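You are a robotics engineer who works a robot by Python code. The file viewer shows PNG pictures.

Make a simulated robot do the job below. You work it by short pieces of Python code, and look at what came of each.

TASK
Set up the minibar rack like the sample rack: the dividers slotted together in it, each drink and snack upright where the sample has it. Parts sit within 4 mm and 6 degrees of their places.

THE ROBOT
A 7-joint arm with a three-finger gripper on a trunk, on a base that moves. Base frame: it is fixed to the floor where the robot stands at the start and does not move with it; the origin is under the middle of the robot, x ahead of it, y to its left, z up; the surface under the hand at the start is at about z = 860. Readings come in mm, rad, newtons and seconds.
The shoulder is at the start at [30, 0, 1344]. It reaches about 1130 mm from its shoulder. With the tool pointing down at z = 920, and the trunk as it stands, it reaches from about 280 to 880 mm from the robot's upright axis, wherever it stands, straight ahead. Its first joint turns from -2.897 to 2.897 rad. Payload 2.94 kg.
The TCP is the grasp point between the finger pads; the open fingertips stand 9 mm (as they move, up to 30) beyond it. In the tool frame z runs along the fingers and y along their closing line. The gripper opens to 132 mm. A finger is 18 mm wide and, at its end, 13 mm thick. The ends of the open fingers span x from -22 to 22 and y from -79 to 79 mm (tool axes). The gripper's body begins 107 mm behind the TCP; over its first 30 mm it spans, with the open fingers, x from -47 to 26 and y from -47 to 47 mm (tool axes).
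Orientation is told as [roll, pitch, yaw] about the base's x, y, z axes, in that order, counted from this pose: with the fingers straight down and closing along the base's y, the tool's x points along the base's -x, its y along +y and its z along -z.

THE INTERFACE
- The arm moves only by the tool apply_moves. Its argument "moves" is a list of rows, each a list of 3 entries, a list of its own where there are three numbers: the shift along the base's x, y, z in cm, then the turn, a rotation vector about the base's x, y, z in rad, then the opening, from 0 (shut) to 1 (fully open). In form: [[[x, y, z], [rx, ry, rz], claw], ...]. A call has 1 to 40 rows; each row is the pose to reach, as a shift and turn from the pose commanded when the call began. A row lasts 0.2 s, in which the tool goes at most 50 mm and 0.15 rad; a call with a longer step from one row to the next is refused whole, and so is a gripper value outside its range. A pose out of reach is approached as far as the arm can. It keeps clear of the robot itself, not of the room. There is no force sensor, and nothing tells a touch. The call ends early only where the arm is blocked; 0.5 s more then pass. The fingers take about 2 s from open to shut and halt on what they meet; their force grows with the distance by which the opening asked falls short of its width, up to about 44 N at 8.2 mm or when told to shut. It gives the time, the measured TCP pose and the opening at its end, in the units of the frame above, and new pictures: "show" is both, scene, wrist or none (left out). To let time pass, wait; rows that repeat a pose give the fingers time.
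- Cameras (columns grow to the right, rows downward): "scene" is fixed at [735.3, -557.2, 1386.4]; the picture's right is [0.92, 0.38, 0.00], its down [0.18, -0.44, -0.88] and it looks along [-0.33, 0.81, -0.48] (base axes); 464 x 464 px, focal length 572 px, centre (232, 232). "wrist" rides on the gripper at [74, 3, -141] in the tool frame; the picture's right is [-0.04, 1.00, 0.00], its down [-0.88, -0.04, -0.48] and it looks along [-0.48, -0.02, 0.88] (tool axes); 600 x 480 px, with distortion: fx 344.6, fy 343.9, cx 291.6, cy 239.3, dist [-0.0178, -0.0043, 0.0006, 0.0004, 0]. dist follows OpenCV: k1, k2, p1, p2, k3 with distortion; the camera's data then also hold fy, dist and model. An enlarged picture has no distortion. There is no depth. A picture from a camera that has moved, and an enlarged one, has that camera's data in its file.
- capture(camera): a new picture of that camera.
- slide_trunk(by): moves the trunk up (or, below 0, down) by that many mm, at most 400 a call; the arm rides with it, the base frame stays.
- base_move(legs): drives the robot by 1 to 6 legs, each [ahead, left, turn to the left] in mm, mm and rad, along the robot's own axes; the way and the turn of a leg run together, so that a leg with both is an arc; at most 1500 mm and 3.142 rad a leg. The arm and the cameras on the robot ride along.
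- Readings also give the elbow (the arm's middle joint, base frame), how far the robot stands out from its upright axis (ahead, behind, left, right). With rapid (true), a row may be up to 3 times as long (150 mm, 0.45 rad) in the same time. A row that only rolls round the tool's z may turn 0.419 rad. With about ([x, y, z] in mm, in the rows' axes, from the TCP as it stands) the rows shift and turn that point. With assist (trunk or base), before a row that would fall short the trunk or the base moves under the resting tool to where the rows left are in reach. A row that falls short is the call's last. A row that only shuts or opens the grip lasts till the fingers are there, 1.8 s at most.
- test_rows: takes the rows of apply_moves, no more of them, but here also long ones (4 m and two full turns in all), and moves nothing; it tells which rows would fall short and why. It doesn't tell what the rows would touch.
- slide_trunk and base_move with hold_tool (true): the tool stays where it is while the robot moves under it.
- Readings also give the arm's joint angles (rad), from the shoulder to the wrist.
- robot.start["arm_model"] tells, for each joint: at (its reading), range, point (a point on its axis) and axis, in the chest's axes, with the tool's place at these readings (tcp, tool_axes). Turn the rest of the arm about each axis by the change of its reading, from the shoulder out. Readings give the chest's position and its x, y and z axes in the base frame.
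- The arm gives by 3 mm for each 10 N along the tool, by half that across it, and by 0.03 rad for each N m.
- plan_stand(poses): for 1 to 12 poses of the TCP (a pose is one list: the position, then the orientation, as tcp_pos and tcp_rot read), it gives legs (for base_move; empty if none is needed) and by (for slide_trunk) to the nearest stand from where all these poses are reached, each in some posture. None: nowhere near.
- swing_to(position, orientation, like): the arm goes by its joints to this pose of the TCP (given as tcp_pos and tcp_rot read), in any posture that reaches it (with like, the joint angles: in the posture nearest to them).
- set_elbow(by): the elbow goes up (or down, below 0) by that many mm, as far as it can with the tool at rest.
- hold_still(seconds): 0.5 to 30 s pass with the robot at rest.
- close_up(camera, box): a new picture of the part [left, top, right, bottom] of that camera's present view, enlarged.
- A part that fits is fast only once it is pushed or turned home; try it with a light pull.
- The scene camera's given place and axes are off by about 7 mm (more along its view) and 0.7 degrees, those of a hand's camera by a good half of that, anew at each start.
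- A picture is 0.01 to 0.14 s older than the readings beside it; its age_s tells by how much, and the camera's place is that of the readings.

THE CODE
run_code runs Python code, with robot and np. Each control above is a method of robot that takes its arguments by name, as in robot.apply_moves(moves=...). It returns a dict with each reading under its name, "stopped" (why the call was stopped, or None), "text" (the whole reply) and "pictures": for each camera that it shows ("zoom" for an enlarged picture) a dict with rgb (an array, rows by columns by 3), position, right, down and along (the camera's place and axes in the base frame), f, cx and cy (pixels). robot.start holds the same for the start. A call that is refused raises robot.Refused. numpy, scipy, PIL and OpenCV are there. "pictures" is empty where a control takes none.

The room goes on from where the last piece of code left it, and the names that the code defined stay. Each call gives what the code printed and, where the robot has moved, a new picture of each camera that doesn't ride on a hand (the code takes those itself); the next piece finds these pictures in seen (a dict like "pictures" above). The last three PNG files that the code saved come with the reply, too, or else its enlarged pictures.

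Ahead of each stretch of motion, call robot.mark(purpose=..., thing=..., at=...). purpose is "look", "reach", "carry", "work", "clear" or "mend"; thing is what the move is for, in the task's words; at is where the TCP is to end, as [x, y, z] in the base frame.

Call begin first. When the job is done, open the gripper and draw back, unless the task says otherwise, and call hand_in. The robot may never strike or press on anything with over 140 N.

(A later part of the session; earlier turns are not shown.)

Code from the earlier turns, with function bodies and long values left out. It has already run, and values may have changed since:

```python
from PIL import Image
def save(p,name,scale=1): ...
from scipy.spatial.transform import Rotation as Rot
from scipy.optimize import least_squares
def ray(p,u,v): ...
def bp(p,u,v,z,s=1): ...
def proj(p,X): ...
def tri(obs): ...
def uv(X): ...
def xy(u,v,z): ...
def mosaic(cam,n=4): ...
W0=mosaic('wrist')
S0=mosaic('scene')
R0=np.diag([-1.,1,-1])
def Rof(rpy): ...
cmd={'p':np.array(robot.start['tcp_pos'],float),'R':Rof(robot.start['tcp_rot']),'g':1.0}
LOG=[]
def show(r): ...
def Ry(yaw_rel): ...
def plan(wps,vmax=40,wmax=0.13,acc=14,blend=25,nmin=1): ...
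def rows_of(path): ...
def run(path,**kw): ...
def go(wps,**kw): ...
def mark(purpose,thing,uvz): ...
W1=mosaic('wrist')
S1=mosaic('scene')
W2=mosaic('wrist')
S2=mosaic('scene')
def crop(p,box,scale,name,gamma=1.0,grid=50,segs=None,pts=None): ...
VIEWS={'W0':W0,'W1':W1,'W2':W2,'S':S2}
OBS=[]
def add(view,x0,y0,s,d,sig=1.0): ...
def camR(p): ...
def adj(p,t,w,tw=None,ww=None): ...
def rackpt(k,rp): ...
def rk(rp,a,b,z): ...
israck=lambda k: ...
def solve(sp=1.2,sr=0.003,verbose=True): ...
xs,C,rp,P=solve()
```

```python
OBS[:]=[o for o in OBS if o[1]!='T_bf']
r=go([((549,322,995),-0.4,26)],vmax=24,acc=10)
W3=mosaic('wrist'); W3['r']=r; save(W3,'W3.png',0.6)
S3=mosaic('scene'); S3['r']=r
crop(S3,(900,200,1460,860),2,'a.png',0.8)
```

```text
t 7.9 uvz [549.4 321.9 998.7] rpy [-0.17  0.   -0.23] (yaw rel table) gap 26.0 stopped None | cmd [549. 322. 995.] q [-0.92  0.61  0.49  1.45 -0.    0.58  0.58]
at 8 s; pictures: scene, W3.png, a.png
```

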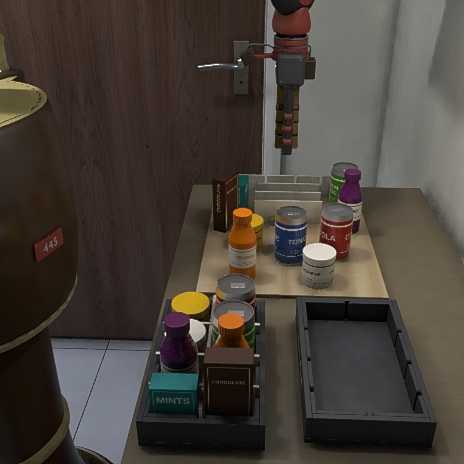

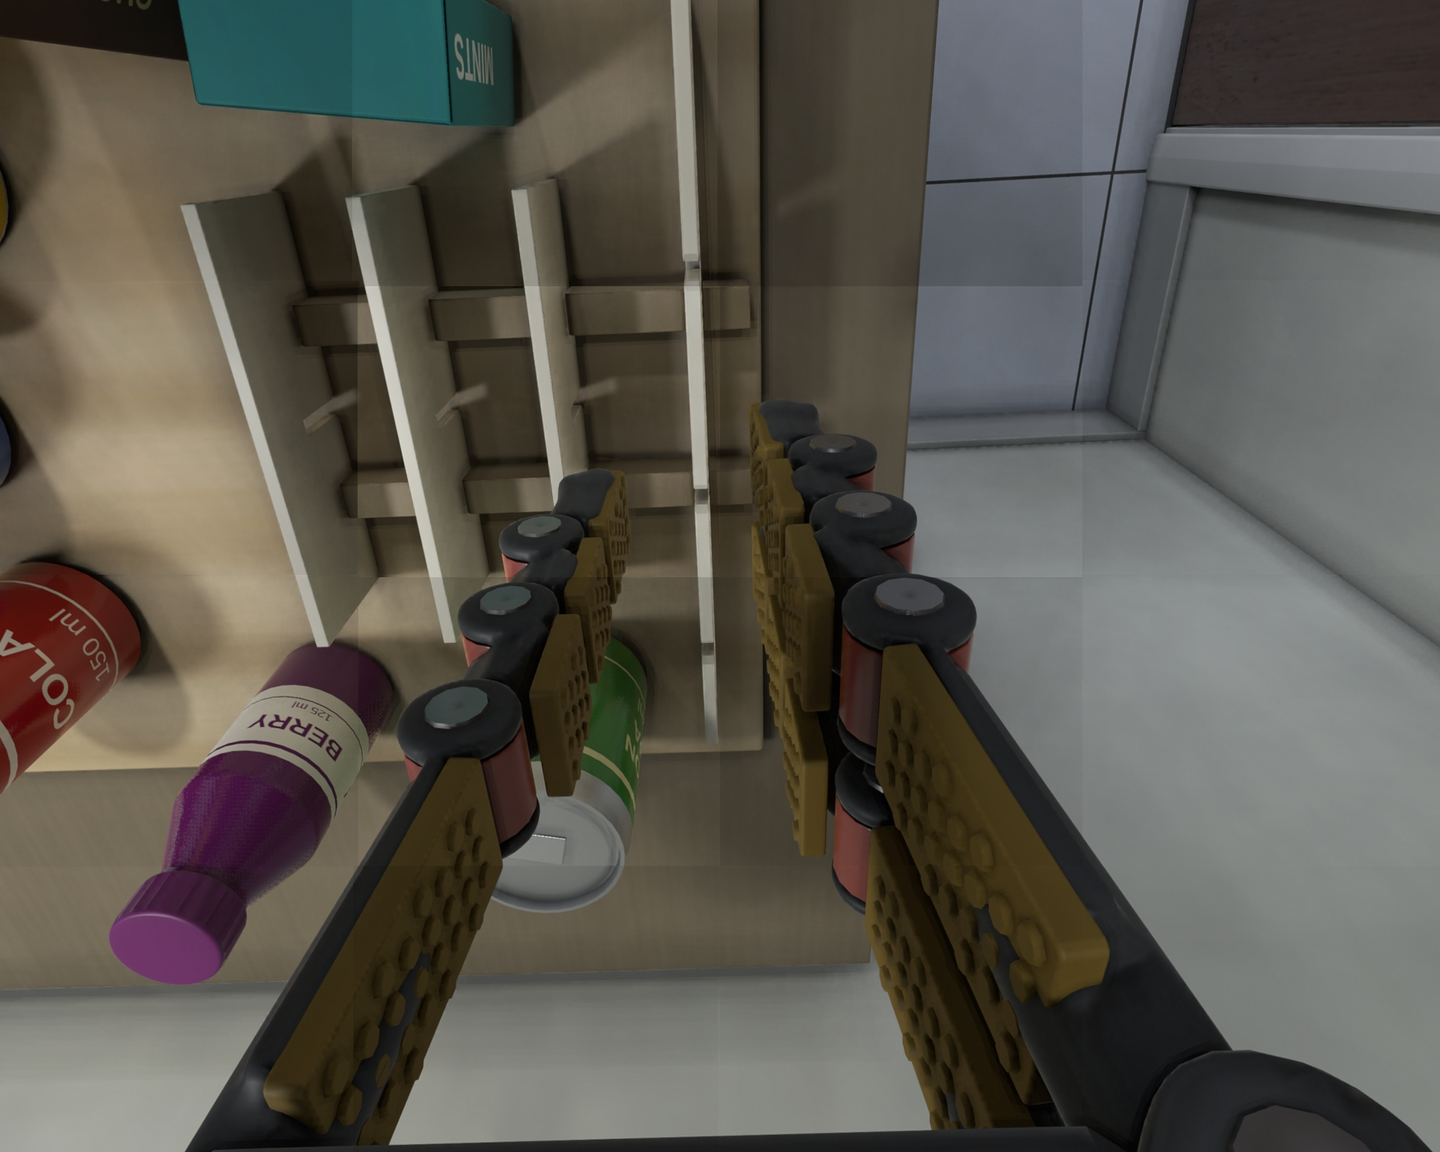

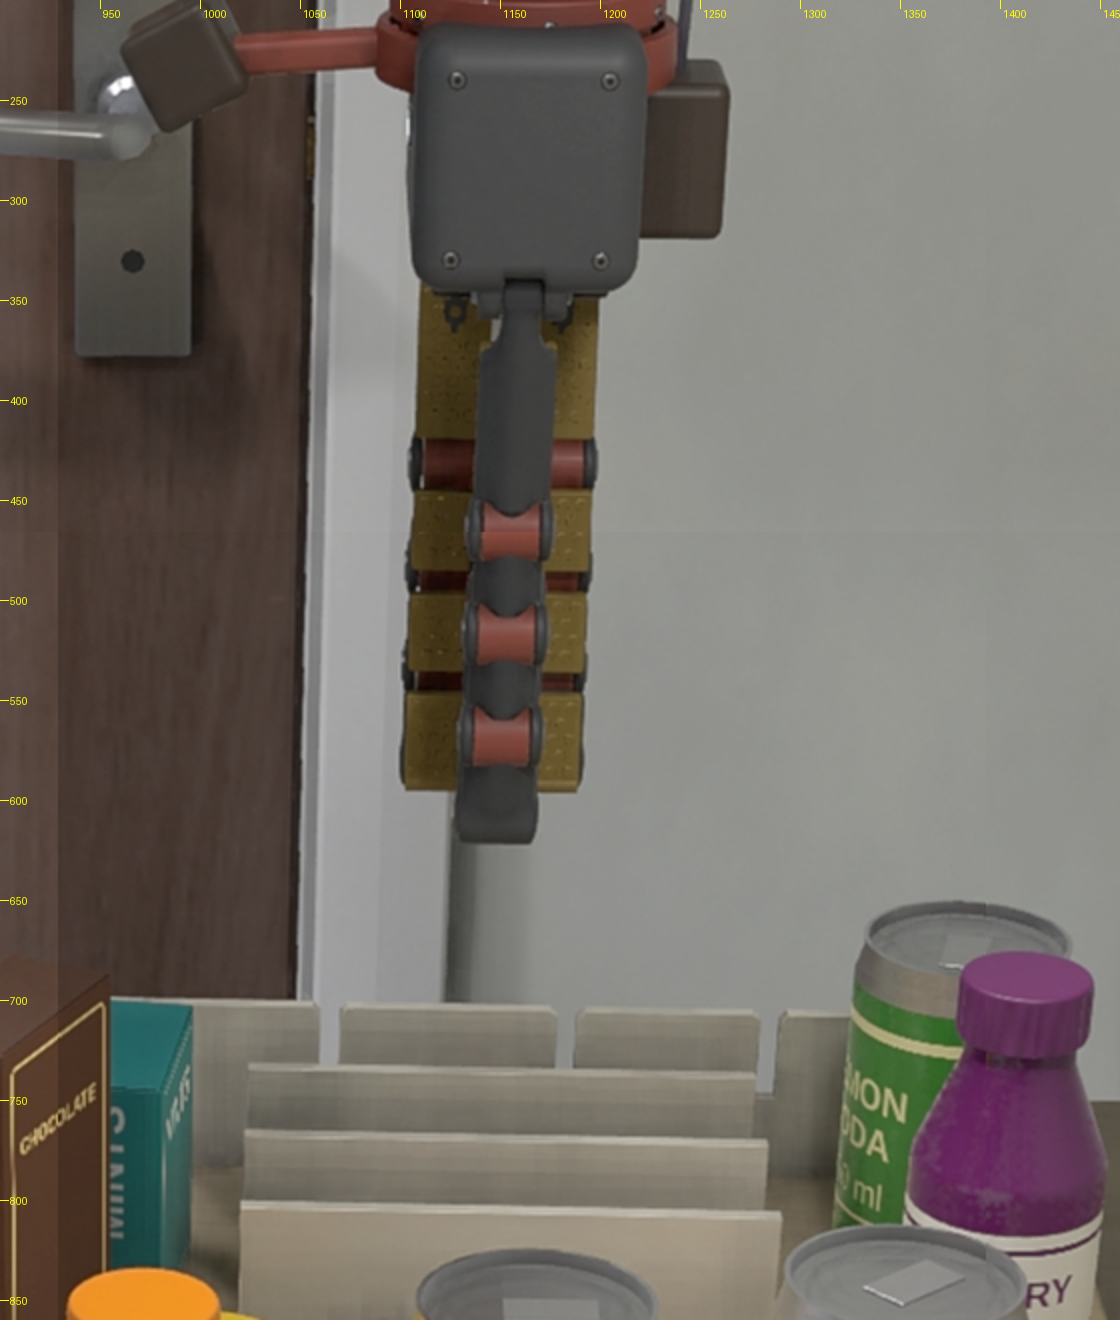

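```python
crop(W3,(880,600,1480,1300),2,'a.png',0.7)
crop(W3,(250,0,1300,520),1.35,'b.png',0.8)
im=Image.new('RGB',(1400,1300))
im.paste(crop(S0,(450,180,750,520),2,None,0.7),(0,0)); im.paste(crop(S1,(1380,280,1660,560),2,None,0.7),(700,0)); im.paste(crop(S2,(1130,50,1330,260),2,None,0.7),(0,700))
im.paste(crop(W3,(480,980,820,1120),2,None,0.7),(700,700))
im.save('c.png')
```

```text
at 8 s; pictures: a.png, b.png, c.png
```

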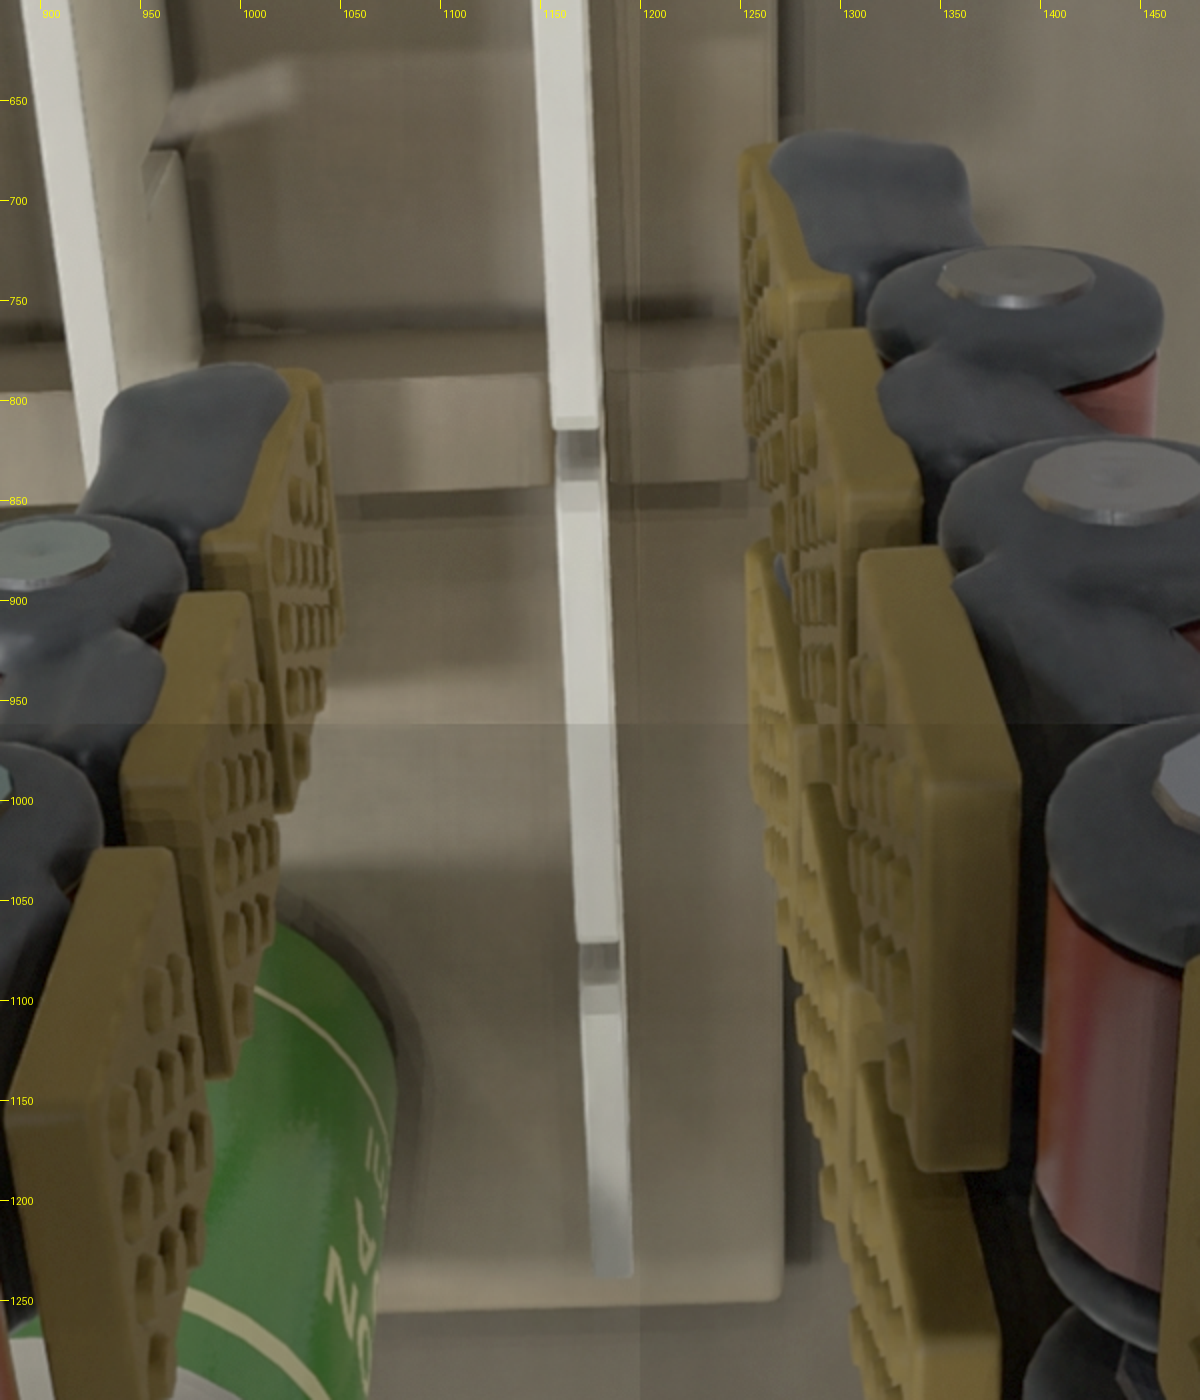

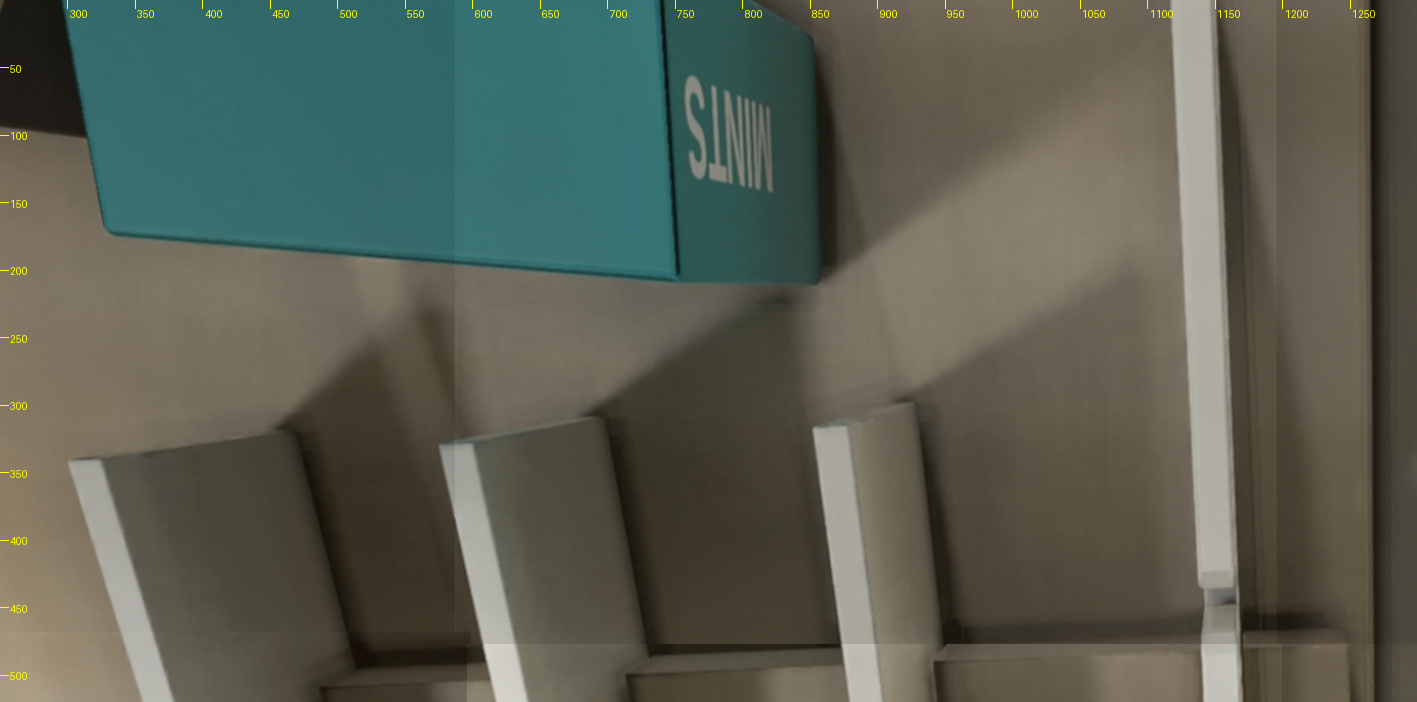

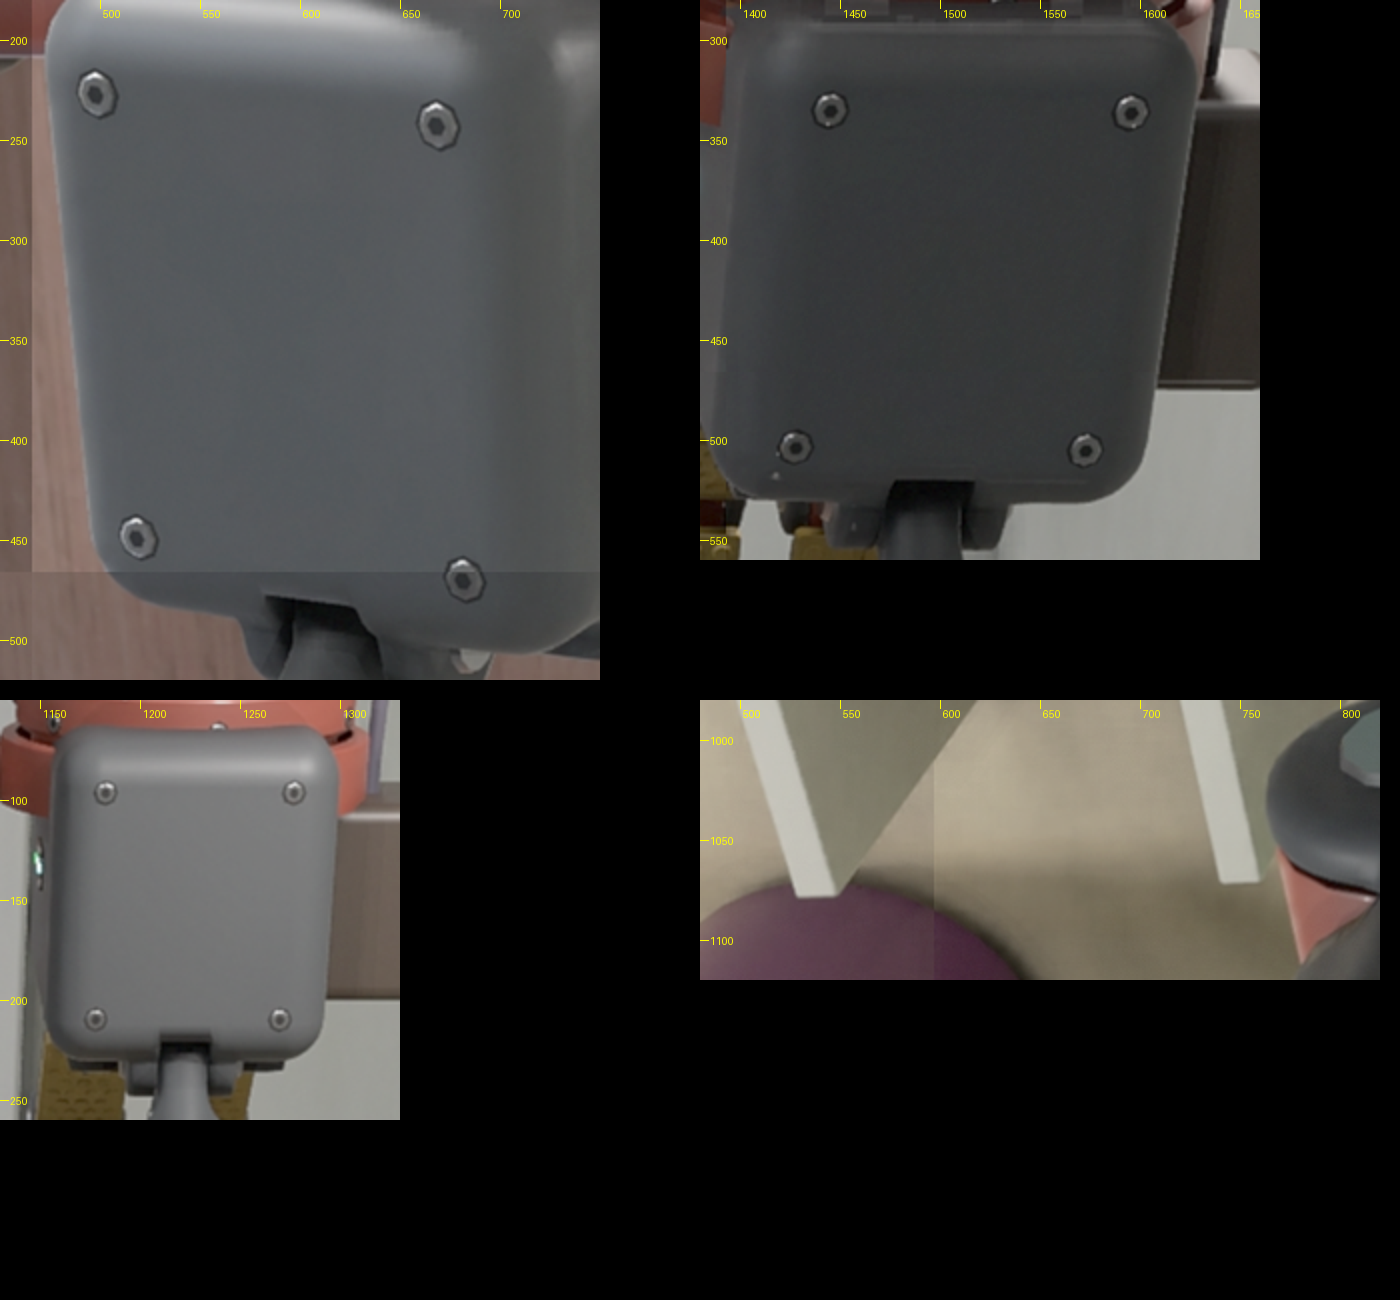

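```python
VIEWS['W3']=W3
add('W3',250,0,1.35,dict(c1an=(68,461),c1af=(101,459),c2an=(439,444),c2af=(473,442),c3an=(813,427),c3af=(847,425),m1=(105,233),m2=(678,278)))
add('W3',480,980,2,dict(c1bn=(97,197),c1bf=(139,195),c2bn=(521,184),c2bf=(560,182)))
Rm=Rot.from_matrix([ (Rof(p['r']['tcp_rot']).as_matrix()@R0).T@camR(p) for p in (W0,W1,W2,W3)]).mean().as_matrix()
tm=np.mean([(camR(p)@Rm.T).T@(p['position']-np.array(p['r']['tcp_pos'])) for p in (W0,W1,W2,W3)],0); print(tm,np.round(Rm,4).tolist())
def toolpose(p,tw=np.zeros(3),ww=np.zeros(3)):
    R=camR(p)@Rm.T; o=np.array(p['position'])-R@tm
    return o+tw,Rot.from_rotvec(ww).as_matrix()@R
TOBS=[]  # (wrist view that gives the pose, camera 'S' or 'W', fn(q)->tool point, x,y,sig)
def addt(view,cam,x0,y0,s,lst,sig=1.0):
    for fn,(X,Y) in lst: TOBS.append((view,cam,fn,x0+(X+0.5)/s-0.5,y0+(Y+0.5)/s-0.5,sig))
q0=dict(sx=18,sy=-48,sz1=-150,sz2=-110,xt=10,xf=23,d=10,zo=-18,z26=2,p1=21,p2=22,tip26=29,tipo=9,e=0.5)
scr=[lambda q:(q['sx'],q['sy'],q['sz1']),lambda q:(-q['sx'],q['sy'],q['sz1']),lambda q:(q['sx'],q['sy'],q['sz2']),lambda q:(-q['sx'],q['sy'],q['sz2'])]
addt('W0','S',450,180,2,zip(scr,[(95,95),(436,126),(136,538),(463,580)]))
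addt('W1','S',1380,280,2,zip(scr,[(130,111),(431,113),(96,448),(385,451)]))
addt('W2','S',1130,50,2,zip(scr,[(105,93),(294,93),(95,319),(279,319)]))
addt('W3','S',900,200,2,zip(scr,[(457,80),(610,81),(450,260),(601,261)]))
addt('W3','S',900,200,2,[(lambda q:(22-q['e'],13,q['tip26']),(406,792)),(lambda q:(-22+q['e'],13,q['tip26']),(578,793))],2)
addt('W3','W',880,600,2,[(lambda q:(22-q['e'],13,q['tip26']),(741,150)),(lambda q:(9-q['e'],-13,q['tip26']),(320,374)),(lambda q:(-9+q['e'],-13,q['tip26']),(343,640)),(lambda q:(-4-q['e'],13,q['tip26']),(746,546))],4)
addt('W1','W',0,0,0.6,[(lambda q:(9-q['e'],-66,q['tipo']),(330,525)),(lambda q:(-9+q['e'],-66,q['tipo']),(355,606)),(lambda q:(22-q['e'],66,q['tipo']),(1058,425)),(lambda q:(4+q['e'],66,q['tipo']),(1043,516)),(lambda q:(-4-q['e'],66,q['tipo']),(1037,557)),(lambda q:(-22+q['e'],66,q['tipo']),(1024,633))],4)
addt('W3','W',0,0,0.6,[(lambda q:(q['xt'],-13-q['d'],q['z26']),(539,525)),(lambda q:(q['xt'],-13-q['d'],q['z26']-q['p1']),(505,599)),(lambda q:(q['xt'],-13-q['d'],q['z26']-q['p1']-q['p2']),(456,707)),
  (lambda q:(q['xf'],13+q['d'],q['z26']),(832,443)),(lambda q:(q['xf'],13+q['d'],q['z26']-q['p1']),(863,504)),(lambda q:(q['xf'],13+q['d'],q['z26']-q['p1']-q['p2']),(909,595))],2)
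addt('W1','W',0,0,0.6,[(lambda q:(q['xt'],-66-q['d'],q['zo']),(180,597)),(lambda q:(q['xt'],-66-q['d'],q['zo']-q['p1']),(62,698)),(lambda q:(q['xf'],66+q['d'],q['zo']),(1221,473)),(lambda q:(q['xf'],66+q['d'],q['zo']-q['p1']),(1349,554))],2)
def solve(sp=0.8,sr=0.002,verbose=True):
    names=sorted({o[1] for o in OBS if not israck(o[1])})
    wv=[k for k in VIEWS if k!='S']; qn=list(q0)
    X0=[tri([(VIEWS[o[0]],o[2],o[3],1) for o in OBS if o[1]==n])[0] for n in names]
    x0=np.concatenate([np.zeros(12+6*len(wv)),[621,-204,0,905,71,114,7,5,32,39],[q0[k] for k in qn],np.ravel(X0)])
    j=12+6*len(wv)
    def unpack(x):
        C={'S':adj(VIEWS['S'],x[6:9],x[9:12]/1000)};T={}
        for i,k in enumerate(wv):
            C[k]=adj(VIEWS[k],x[0:3],x[3:6]/1000,x[12+6*i:15+6*i],x[15+6*i:18+6*i]/1000); T[k]=toolpose(VIEWS[k],x[12+6*i:15+6*i],x[15+6*i:18+6*i]/1000)
        rp=x[j:j+10]; q=dict(zip(qn,x[j+10:])); P=dict(zip(names,x[j+10+len(qn):].reshape(-1,3)))
        return C,T,rp,q,P
    def res(x):
        C,T,rp,q,P=unpack(x); out=[]
        for v,k,a,b,sg in OBS:
            X=rackpt(k,rp) if israck(k) else P[k]
            out+=list((proj(C[v],X)[0]-[a,b])/sg)
        for v,c,fn,a,b,sg in TOBS:
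            X=T[v][0]+T[v][1]@np.array(fn(q)); out+=list((proj(C['S' if c=='S' else v],X)[0]-[a,b])/sg)
        out+=list(x[0:3]/2.5)+list(x[3:6]/5)+list(x[6:9]/5)+list(x[9:12]/8)
        for i in range(len(wv)): out+=list(x[12+6*i:15+6*i]/sp)+list(x[15+6*i:18+6*i]/1000/sr)
        out+=[(q['tipo']-8.6)/0.6,(q['tip26']-q['tipo']-q['z26']+q['zo'])/0.2]
        return np.array(out)
    s=least_squares(res,x0,loss='soft_l1',f_scale=2,x_scale='jac')
    C,T,rp,q,P=unpack(s.x); rr=res(s.x)[:2*(len(OBS)+len(TOBS))].reshape(-1,2)
    cov=np.linalg.pinv(s.jac.T@s.jac); sd=np.sqrt(np.diag(cov))
    if verbose:
        print('rms',np.sqrt((rr**2).mean()))
        for n,(o,e) in enumerate(zip(OBS+TOBS,rr)):
            if np.abs(e).max()>1.5: print(' big',n,o[:2],e)
        print('mount',s.x[:6],sd[:6]);print('scene',s.x[6:12],sd[6:12])
        for i,k in enumerate(wv): print(k,s.x[12+6*i:18+6*i])
        print('rack',np.round(rp,2).tolist(),'yaw deg',np.degrees(rp[2]),sd[j:j+10])
        print({k:round(v,1) for k,v in q.items()})
    return s.x,C,T,rp,q,P
xs,C,T,rp,q,P=solve()
for k in P: print(k,uv(P[k]))
```

```text
[  75.4    4.1 -140.8] [[-0.0423, -0.8781, -0.4765], [0.9991, -0.037, -0.0204], [0.0003, -0.477, 0.8789]]
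rms 0.5696945872628837
 big 72 ('S', 'm1') [1.7 0.5]
 big 129 ('W3', 'W') [ 0.5 -1.9]
 big 137 ('W3', 'W') [-2.6 -0.5]
 big 139 ('W3', 'W') [3.1 0.4]
 big 140 ('W3', 'W') [ 3.9 -1.6]
 big 142 ('W3', 'W') [-2.6  1.2]
mount [ 1.7  0.5 10.1  5.8 -1.3  6.3] [0.2 0.4 0.7 1.7 1.4 1.2]
scene [-6.6  3.8  4.2 -3.5 -7.1  3.1] [1.1 1.1 1.5 1.  1.2 1.2]
W0 [ 0.2  0.1  0.3 -0.5 -2.9 -0.2]
W1 [-0.2  0.2 -0.2  1.2  1.6 -0.9]
W2 [-0.1  0.4  1.1 -0.  -0.7  1.7]
W3 [ 0.2 -0.8 -1.1 -0.4 -0.2 -0.6]
rack [622.89, -203.44, -0.01, 898.89, 70.81, 114.1, 6.76, 5.07, 31.44, 39.34] yaw deg -0.42214135016752136 [0.6 0.6 0.  1.  0.1 0.2 0.1 0.1 0.4 0.2]
{'sx': np.float64(17.1), 'sy': np.float64(-45.7), 'sz1': np.float64(-159.0), 'sz2': np.float64(-118.9), 'xt': np.float64(9.7), 'xf': np.float64(22.6), 'd': np.float64(13.7), 'zo': np.float64(-18.5), 'z26': np.float64(2.8), 'p1': np.float64(26.9), 'p2': np.float64(26.6), 'tip26': np.float64(29.6), 'tipo': np.float64(8.3), 'e': np.float64(0.2)}
SO_an [ 364.6 -329.3  897.6]
SO_bf [ 506.8 -101.3  898.6]
SO_bn [ 506.5 -329.7  899. ]
T_bn [ 845.2 -464.8  858. ]
c1af [488.2 207.2 912.9]
c1an [488.3 203.4 912.6]
c1bf [615.3 205.8 912.2]
c1bn [615.1 202.  912.5]
c2af [488.7 247.3 912.9]
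c2an [488.7 243.6 912.7]
c2bf [615.6 245.8 912.6]
c2bn [615.6 242.2 912.7]
c3af [489.1 287.4 912.9]
c3an [489.2 283.6 912.4]
c3bf [616.1 286.1 912.6]
c3bn [616.1 282.3 912.6]
k1 [618.9  86.9 952.2]
k2 [625.8  79.1 952.6]
k3 [640.4  92.1 952.3]
k4 [633.4 100.  952.2]
m1 [468.7 225.4 933.1]
m2 [475.1 277.4 932.6]
t1 [543.4  67.9 952.7]
t2 [543.6  78.6 952.6]
t3 [563.2  78.4 952.6]
t4 [563.2  67.7 952.6]
at 8 s; pictures: none, as the robot has not moved
```

```python
def B(cam,x0,y0,s,X,Y,z): return uv(bp(cam,x0+(X+0.5)/s-0.5,y0+(Y+0.5)/s-0.5,z))
np.set_printoptions(precision=2)
zt=912.7
for nm,a in [('top L',(250,0,1.35,1171,0)),('top R',(250,0,1.35,1216,0)),('s1a',(250,0,1.35,1214,571)),('s1b',(250,0,1.35,1219,644)),('L',(880,600,2,533,0)),('R',(880,600,2,581,0)),('s2a',(880,600,2,575,417)),('s2b',(880,600,2,580,508)),('s3a',(880,600,2,597,938)),('s3b',(880,600,2,600,1012)),('endL',(880,600,2,595,1278)),('endR',(880,600,2,633,1277))]:
    print(nm,B(C['W3'],*a,zt))
print('tool',uv(T['W3'][0]),np.degrees(Rot.from_matrix(T['W3'][1]@R0).as_euler('xyz'))-[0,0,20])
def inrack(p,rp_=None):
    rp_=rp if rp_ is None else rp_
    c,s=np.cos(rp_[2]),np.sin(rp_[2]); d=np.array(p[:2])-rp_[:2]; return np.array([c*d[0]+s*d[1],-s*d[0]+c*d[1],p[2]])
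print('grooves (top of chamfers)')
for nm,a in [('a1',(540,260,2,434,228)),('a1',(540,260,2,519,225)),('a2',(540,260,2,918,202)),('a2',(540,260,2,1000,199)),('a3',(1100,260,2,366,173)),('a3',(1100,260,2,452,169)),
   ('b1',(540,260,2,616,1262)),('b1',(540,260,2,686,1259)),('b2',(540,260,2,1020,1244)),('b2',(540,260,2,1088,1241)),('b3',(1100,260,2,372,1223)),('b3',(1100,260,2,443,1220)),
   ('n',(540,260,2,288,783)),('n',(540,260,2,310,860)),('f',(1100,260,2,920,700)),('f',(1100,260,2,911,778))]:
    print(nm,inrack(B(C['W1'],*a,rp[3])))
print('groove floor')
for nm,a in [('b1',(540,260,2,671,1165)),('b1',(540,260,2,707,1163)),('b2',(540,260,2,1047,1149)),('b2',(540,260,2,1082,1147)),('b3',(1100,260,2,370,1129)),('b3',(1100,260,2,406,1128)),('n',(540,260,2,370,732)),('n',(540,260,2,378,771))]:
    print(nm,inrack(B(C['W1'],*a,rp[3]-rp[8])))
print('tray z / bottom of dividers')
for z in (864,866,868): print(z,B(C['S'],840,660,2.2,450,505,z),B(C['S'],840,660,2.2,930,517,z))
```

```text
top L [453.78 324.34 912.7 ]
top R [454.01 328.68 912.7 ]
s1a [505.73 325.42 912.7 ]
s1b [513.4  325.52 912.7 ]
L [531.76 323.42 912.7 ]
R [531.95 327.19 912.7 ]
s2a [566.96 324.86 912.7 ]
s2b [575.35 324.84 912.7 ]
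s3a [619.14 324.14 912.7 ]
s3b [627.45 324.02 912.7 ]
endL [659.46 321.95 912.7 ]
endR [659.53 325.77 912.7 ]
tool [549.71 323.73 998.15] [-0.23  0.1  -0.25]
grooves (top of chamfers)
a1 [-63.88 -74.58 898.89]
a1 [-63.75 -65.42 898.89]
a2 [-64.   -22.39 898.89]
a2 [-63.89 -13.59 898.89]
a3 [-64.    38.44 898.89]
a3 [-63.96  47.62 898.89]
b1 [ 59.11 -74.21 898.89]
b1 [ 59.12 -65.18 898.89]
b2 [ 59.11 -22.16 898.89]
b2 [ 59.11 -13.42 898.89]
b3 [ 59.11  38.33 898.89]
b3 [ 59.13  47.4  898.89]
n [  -4.73 -103.03  898.89]
n [   4.63 -102.38  898.89]
f [ -4.67 102.54 898.89]
f [  4.53 102.28 898.89]
groove floor
b1 [ 59.21 -72.87 867.46]
b1 [ 59.15 -67.85 867.46]
b2 [ 59.35 -20.65 867.46]
b2 [ 59.29 -15.79 867.46]
b3 [ 59.35  40.59 867.46]
b3 [ 59.45  45.55 867.46]
n [  -2.55 -102.54  867.46]
n [   2.51 -102.51  867.46]
tray z / bottom of dividers
864 [500.52 209.41 864.  ] [605.52 207.43 864.  ]
866 [500.5  205.61 866.  ] [605.08 203.63 866.  ]
868 [500.47 201.81 868.  ] [604.65 199.84 868.  ]
at 8 s; pictures: none, as the robot has not moved
```

```python
for k in ('W0','W1','W2','W3'):
    p=VIEWS[k]; o,R=toolpose(p)
    print(k,'read',uv(p['r']['tcp_pos']),np.degrees(p['r']['tcp_rot'])-[0,0,20],'| cam',uv(o),np.degrees(Rot.from_matrix(R@R0).as_euler('xyz'))-[0,0,20],'| BA',uv(T[k][0]),np.degrees(Rot.from_matrix(T[k][1]@R0).as_euler('xyz'))-[0,0,20])
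    print('   base cam pos',p['base']['position'],p['position'])
for i in range(2):
    rr=robot.capture(camera='wrist'); print(rr['text'],rr['pictures']['wrist']['position'])
print(LOG[-1]); print(LOG[-2]); print(LOG[-3])
```

```text
W0 read [ 429.66 -324.1  1135.7 ] [ -0.06   0.23 -20.  ] | cam [ 428.91 -325.36 1136.16] [  0.07   0.19 -19.97] | BA [ 429.17 -325.36 1136.5 ] [  0.05   0.02 -19.99]
   base cam pos [ 439.4 -155.2 1277.2] [ 439.4 -155.2 1277.2]
W1 read [ 603.97 -194.29 1087.8 ] [ 0.23 -0.11 -0.29] | cam [ 604.32 -195.17 1088.01] [ 0.12 -0.09 -0.26] | BA [ 604.24 -194.88 1087.83] [ 0.22 -0.02 -0.31]
   base cam pos [ 562.2    1.3 1228.7] [ 562.2    1.3 1228.7]
W2 read [ 561.85  152.53 1086.4 ] [0.   0.   0.11] | cam [ 561.41  152.18 1085.12] [ 0.01 -0.09  0.04] | BA [ 561.46  152.62 1086.21] [-0.   -0.12  0.14]
   base cam pos [ 403.1  312.9 1225.8] [ 403.1  312.9 1225.8]
W3 read [549.43 321.9  998.7 ] [-0.17  0.   -0.23] | cam [549.81 324.57 999.29] [-0.2   0.1  -0.22] | BA [549.71 323.73 998.15] [-0.23  0.1  -0.25]
   base cam pos [ 333.4  471.9 1140.2] [ 333.4  471.9 1140.2]
taken [ 333.4  471.9 1140.2]
taken [ 333.4  471.9 1140.2]
time_s: 7.9
tcp_pos: [406.2, 490.4, 998.7]
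tcp_rot: [-0.003, 0.0, 0.345]
finger_gap: 26.0
joint angles: [-0.918, 0.611, 0.489, 1.452, -0.003, 0.585, 0.576]
elbow: [241.3, 275.1, 1591.5]
joints allow a turn about the tool's z of: [2.443, -3.491]
trunk travel left (down, up): [-407.0, 133.0]
robot x, y, heading: [-2.4, -1.9, -0.001]
stands out: [470.0, 270.0, 558.0, 270.0]
chest position: [4.0, 6.9, 1343.1]
chest axes: [[1.0, 0.0, -0.0038], [0.0, 1.0, -0.0053], [0.0038, 0.0053, 1.0]]
time_s: 5.4
tcp_pos: [475.8, 335.5, 1086.4]
tcp_rot: [0.0, 0.0, 0.351]
finger_gap: 132.0
joint angles: [-0.644, 0.361, 0.489, 1.667, 0.0, 0.616, 0.293]
elbow: [250.6, 163.6, 1668.9]
joints allow a turn about the tool's z of: [2.618, -3.316]
trunk travel left (down, up): [-407.0, 133.0]
robot x, y, heading: [-2.4, -1.9, -0.001]
stands out: [541.0, 270.0, 425.0, 270.0]
chest position: [4.4, 5.6, 1342.8]
chest axes: [[1.0, -0.0001, -0.0039], [0.0001, 1.0, -0.0039], [0.0039, 0.0039, 1.0]]
time_s: 2.8
tcp_pos: [634.0, 24.0, 1087.8]
tcp_rot: [0.004, -0.002, 0.344]
finger_gap: 132.0
joint angles: [-0.037, 0.464, 0.431, 1.55, 0.007, 0.689, -0.312]
elbow: [329.0, 10.4, 1652.9]
joints allow a turn about the tool's z of: [3.316, -2.618]
trunk travel left (down, up): [-407.0, 133.0]
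robot x, y, heading: [-2.4, -1.9, -0.001]
stands out: [687.0, 270.0, 276.0, 270.0]
chest position: [7.2, 0.3, 1341.2]
chest axes: [[1.0, 0.0, -0.0053], [0.0, 1.0, -0.0011], [0.0053, 0.0011, 1.0]]
at 8 s; pictures: none, as the robot has not moved
```

```python
def rel(du=0,dv=0,dz=0): return uv(cmd['p'])+[du,dv,dz]
def yawc(): return np.degrees(cmd['R'].as_euler('xyz')[2])-20
r=go([(rel(3.3,1.3,-30),-0.85,20),(rel(3.3,1.3,-78),-0.85,16)],vmax=22,acc=9,blend=10)
W4=mosaic('wrist'); W4['r']=r; save(W4,'W4.png',0.6)
z=robot.close_up(camera='scene',box=[245,135,335,225])['pictures']['zoom']; save(z,'a.png',2)
```

```text
t 10.1 uvz [550.2 323.  920.2] rpy [ 0.11 -0.11 -0.69] (yaw rel table) gap 15.5 stopped None | cmd [552.3 323.3 917. ] q [-0.92  0.74  0.52  1.38  0.01  0.49  0.57]
at 10 s; pictures: scene, W4.png, a.png
```

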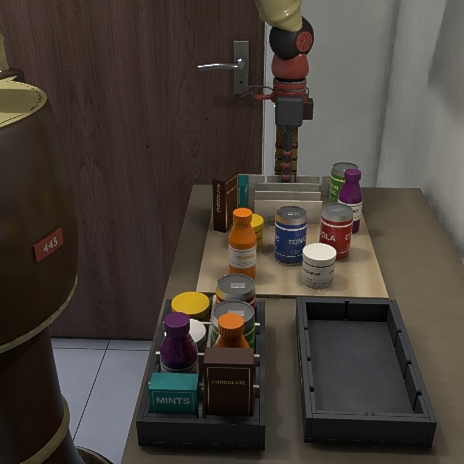

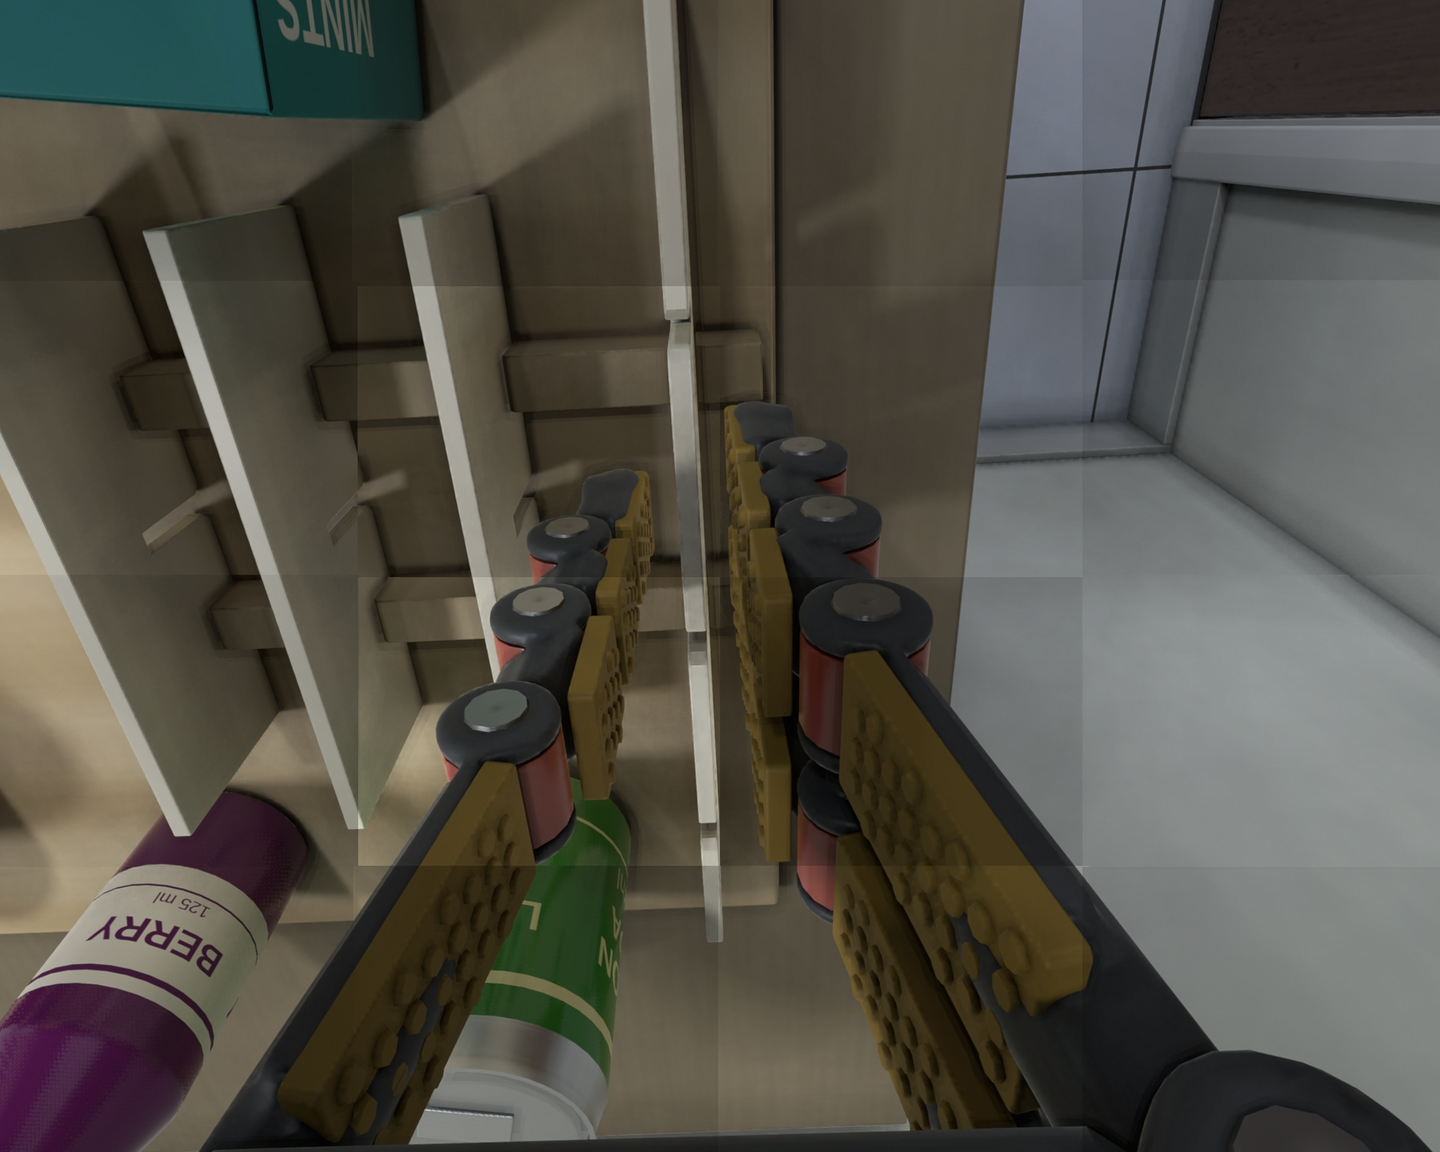

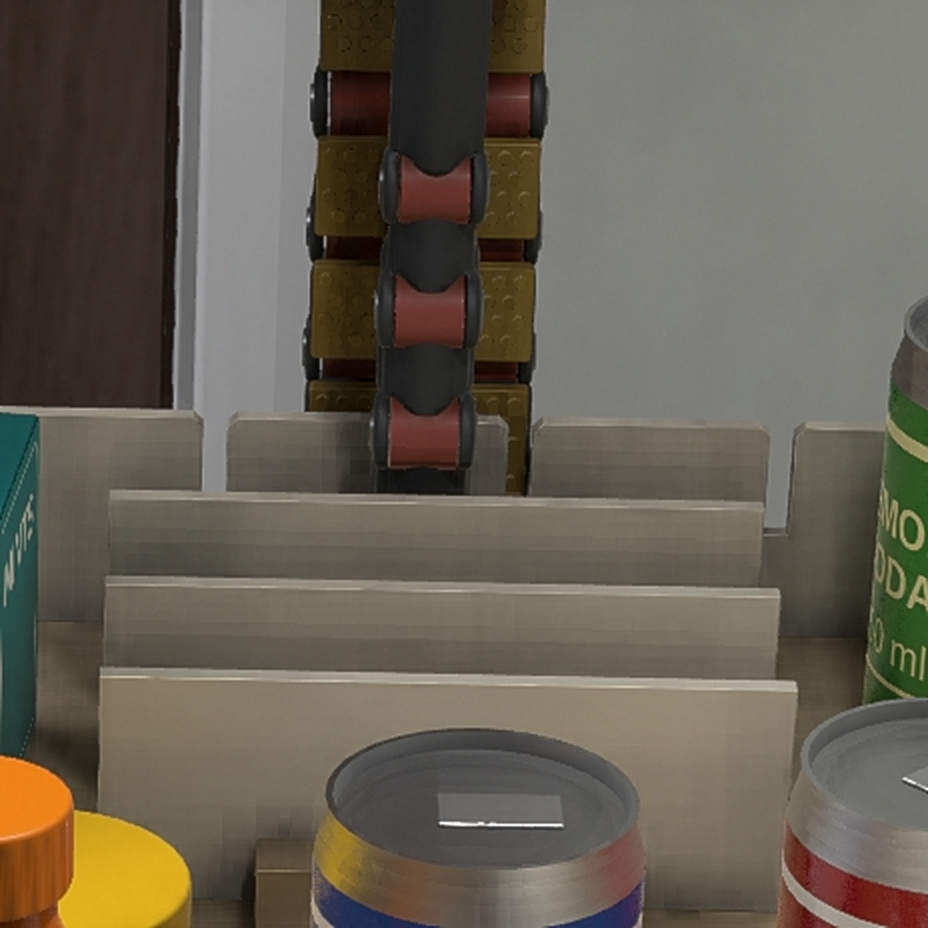

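```python
def grip(gap,n=1): return run([(cmd['p'],cmd['R'],gap/132.)]*n)
r=grip(0,3)
W5=mosaic('wrist'); W5['r']=r; save(W5,'W5.png',0.6)
if 0.3<r['finger_gap']<6:
    mark('carry','long divider',(623,-203,921))
    r=go([(rel(0,0,60),),((553,318,1070),-0.85),((600,20,1070),-70),((622,-204,1050),-90.4),((622,-204,985),-90.4)],vmax=42,acc=10,blend=35)
    W6=mosaic('wrist'); W6['r']=r; save(W6,'W6.png',0.6)
    S6=mosaic('scene'); S6['r']=r; crop(S6,(1000,500,1800,1800),1,'a.png',0.8)
```

```text
t 11.6 uvz [550.  323.4 920. ] rpy [ 0.11  0.   -0.69] (yaw rel table) gap 4.1 stopped None | cmd [552.3 323.3 917. ] q [-0.92  0.74  0.52  1.37  0.01  0.49  0.57]
t 16.9 uvz [ 621.3 -204.3  986.4] rpy [  0.    -0.06 -90.3 ] (yaw rel table) gap 4.1 stopped None | cmd [ 622. -204.  985.] q [-0.03  0.63  0.52  1.41  0.    0.58  1.26]
at 17 s; pictures: scene, W5.png, W6.png, a.png
```

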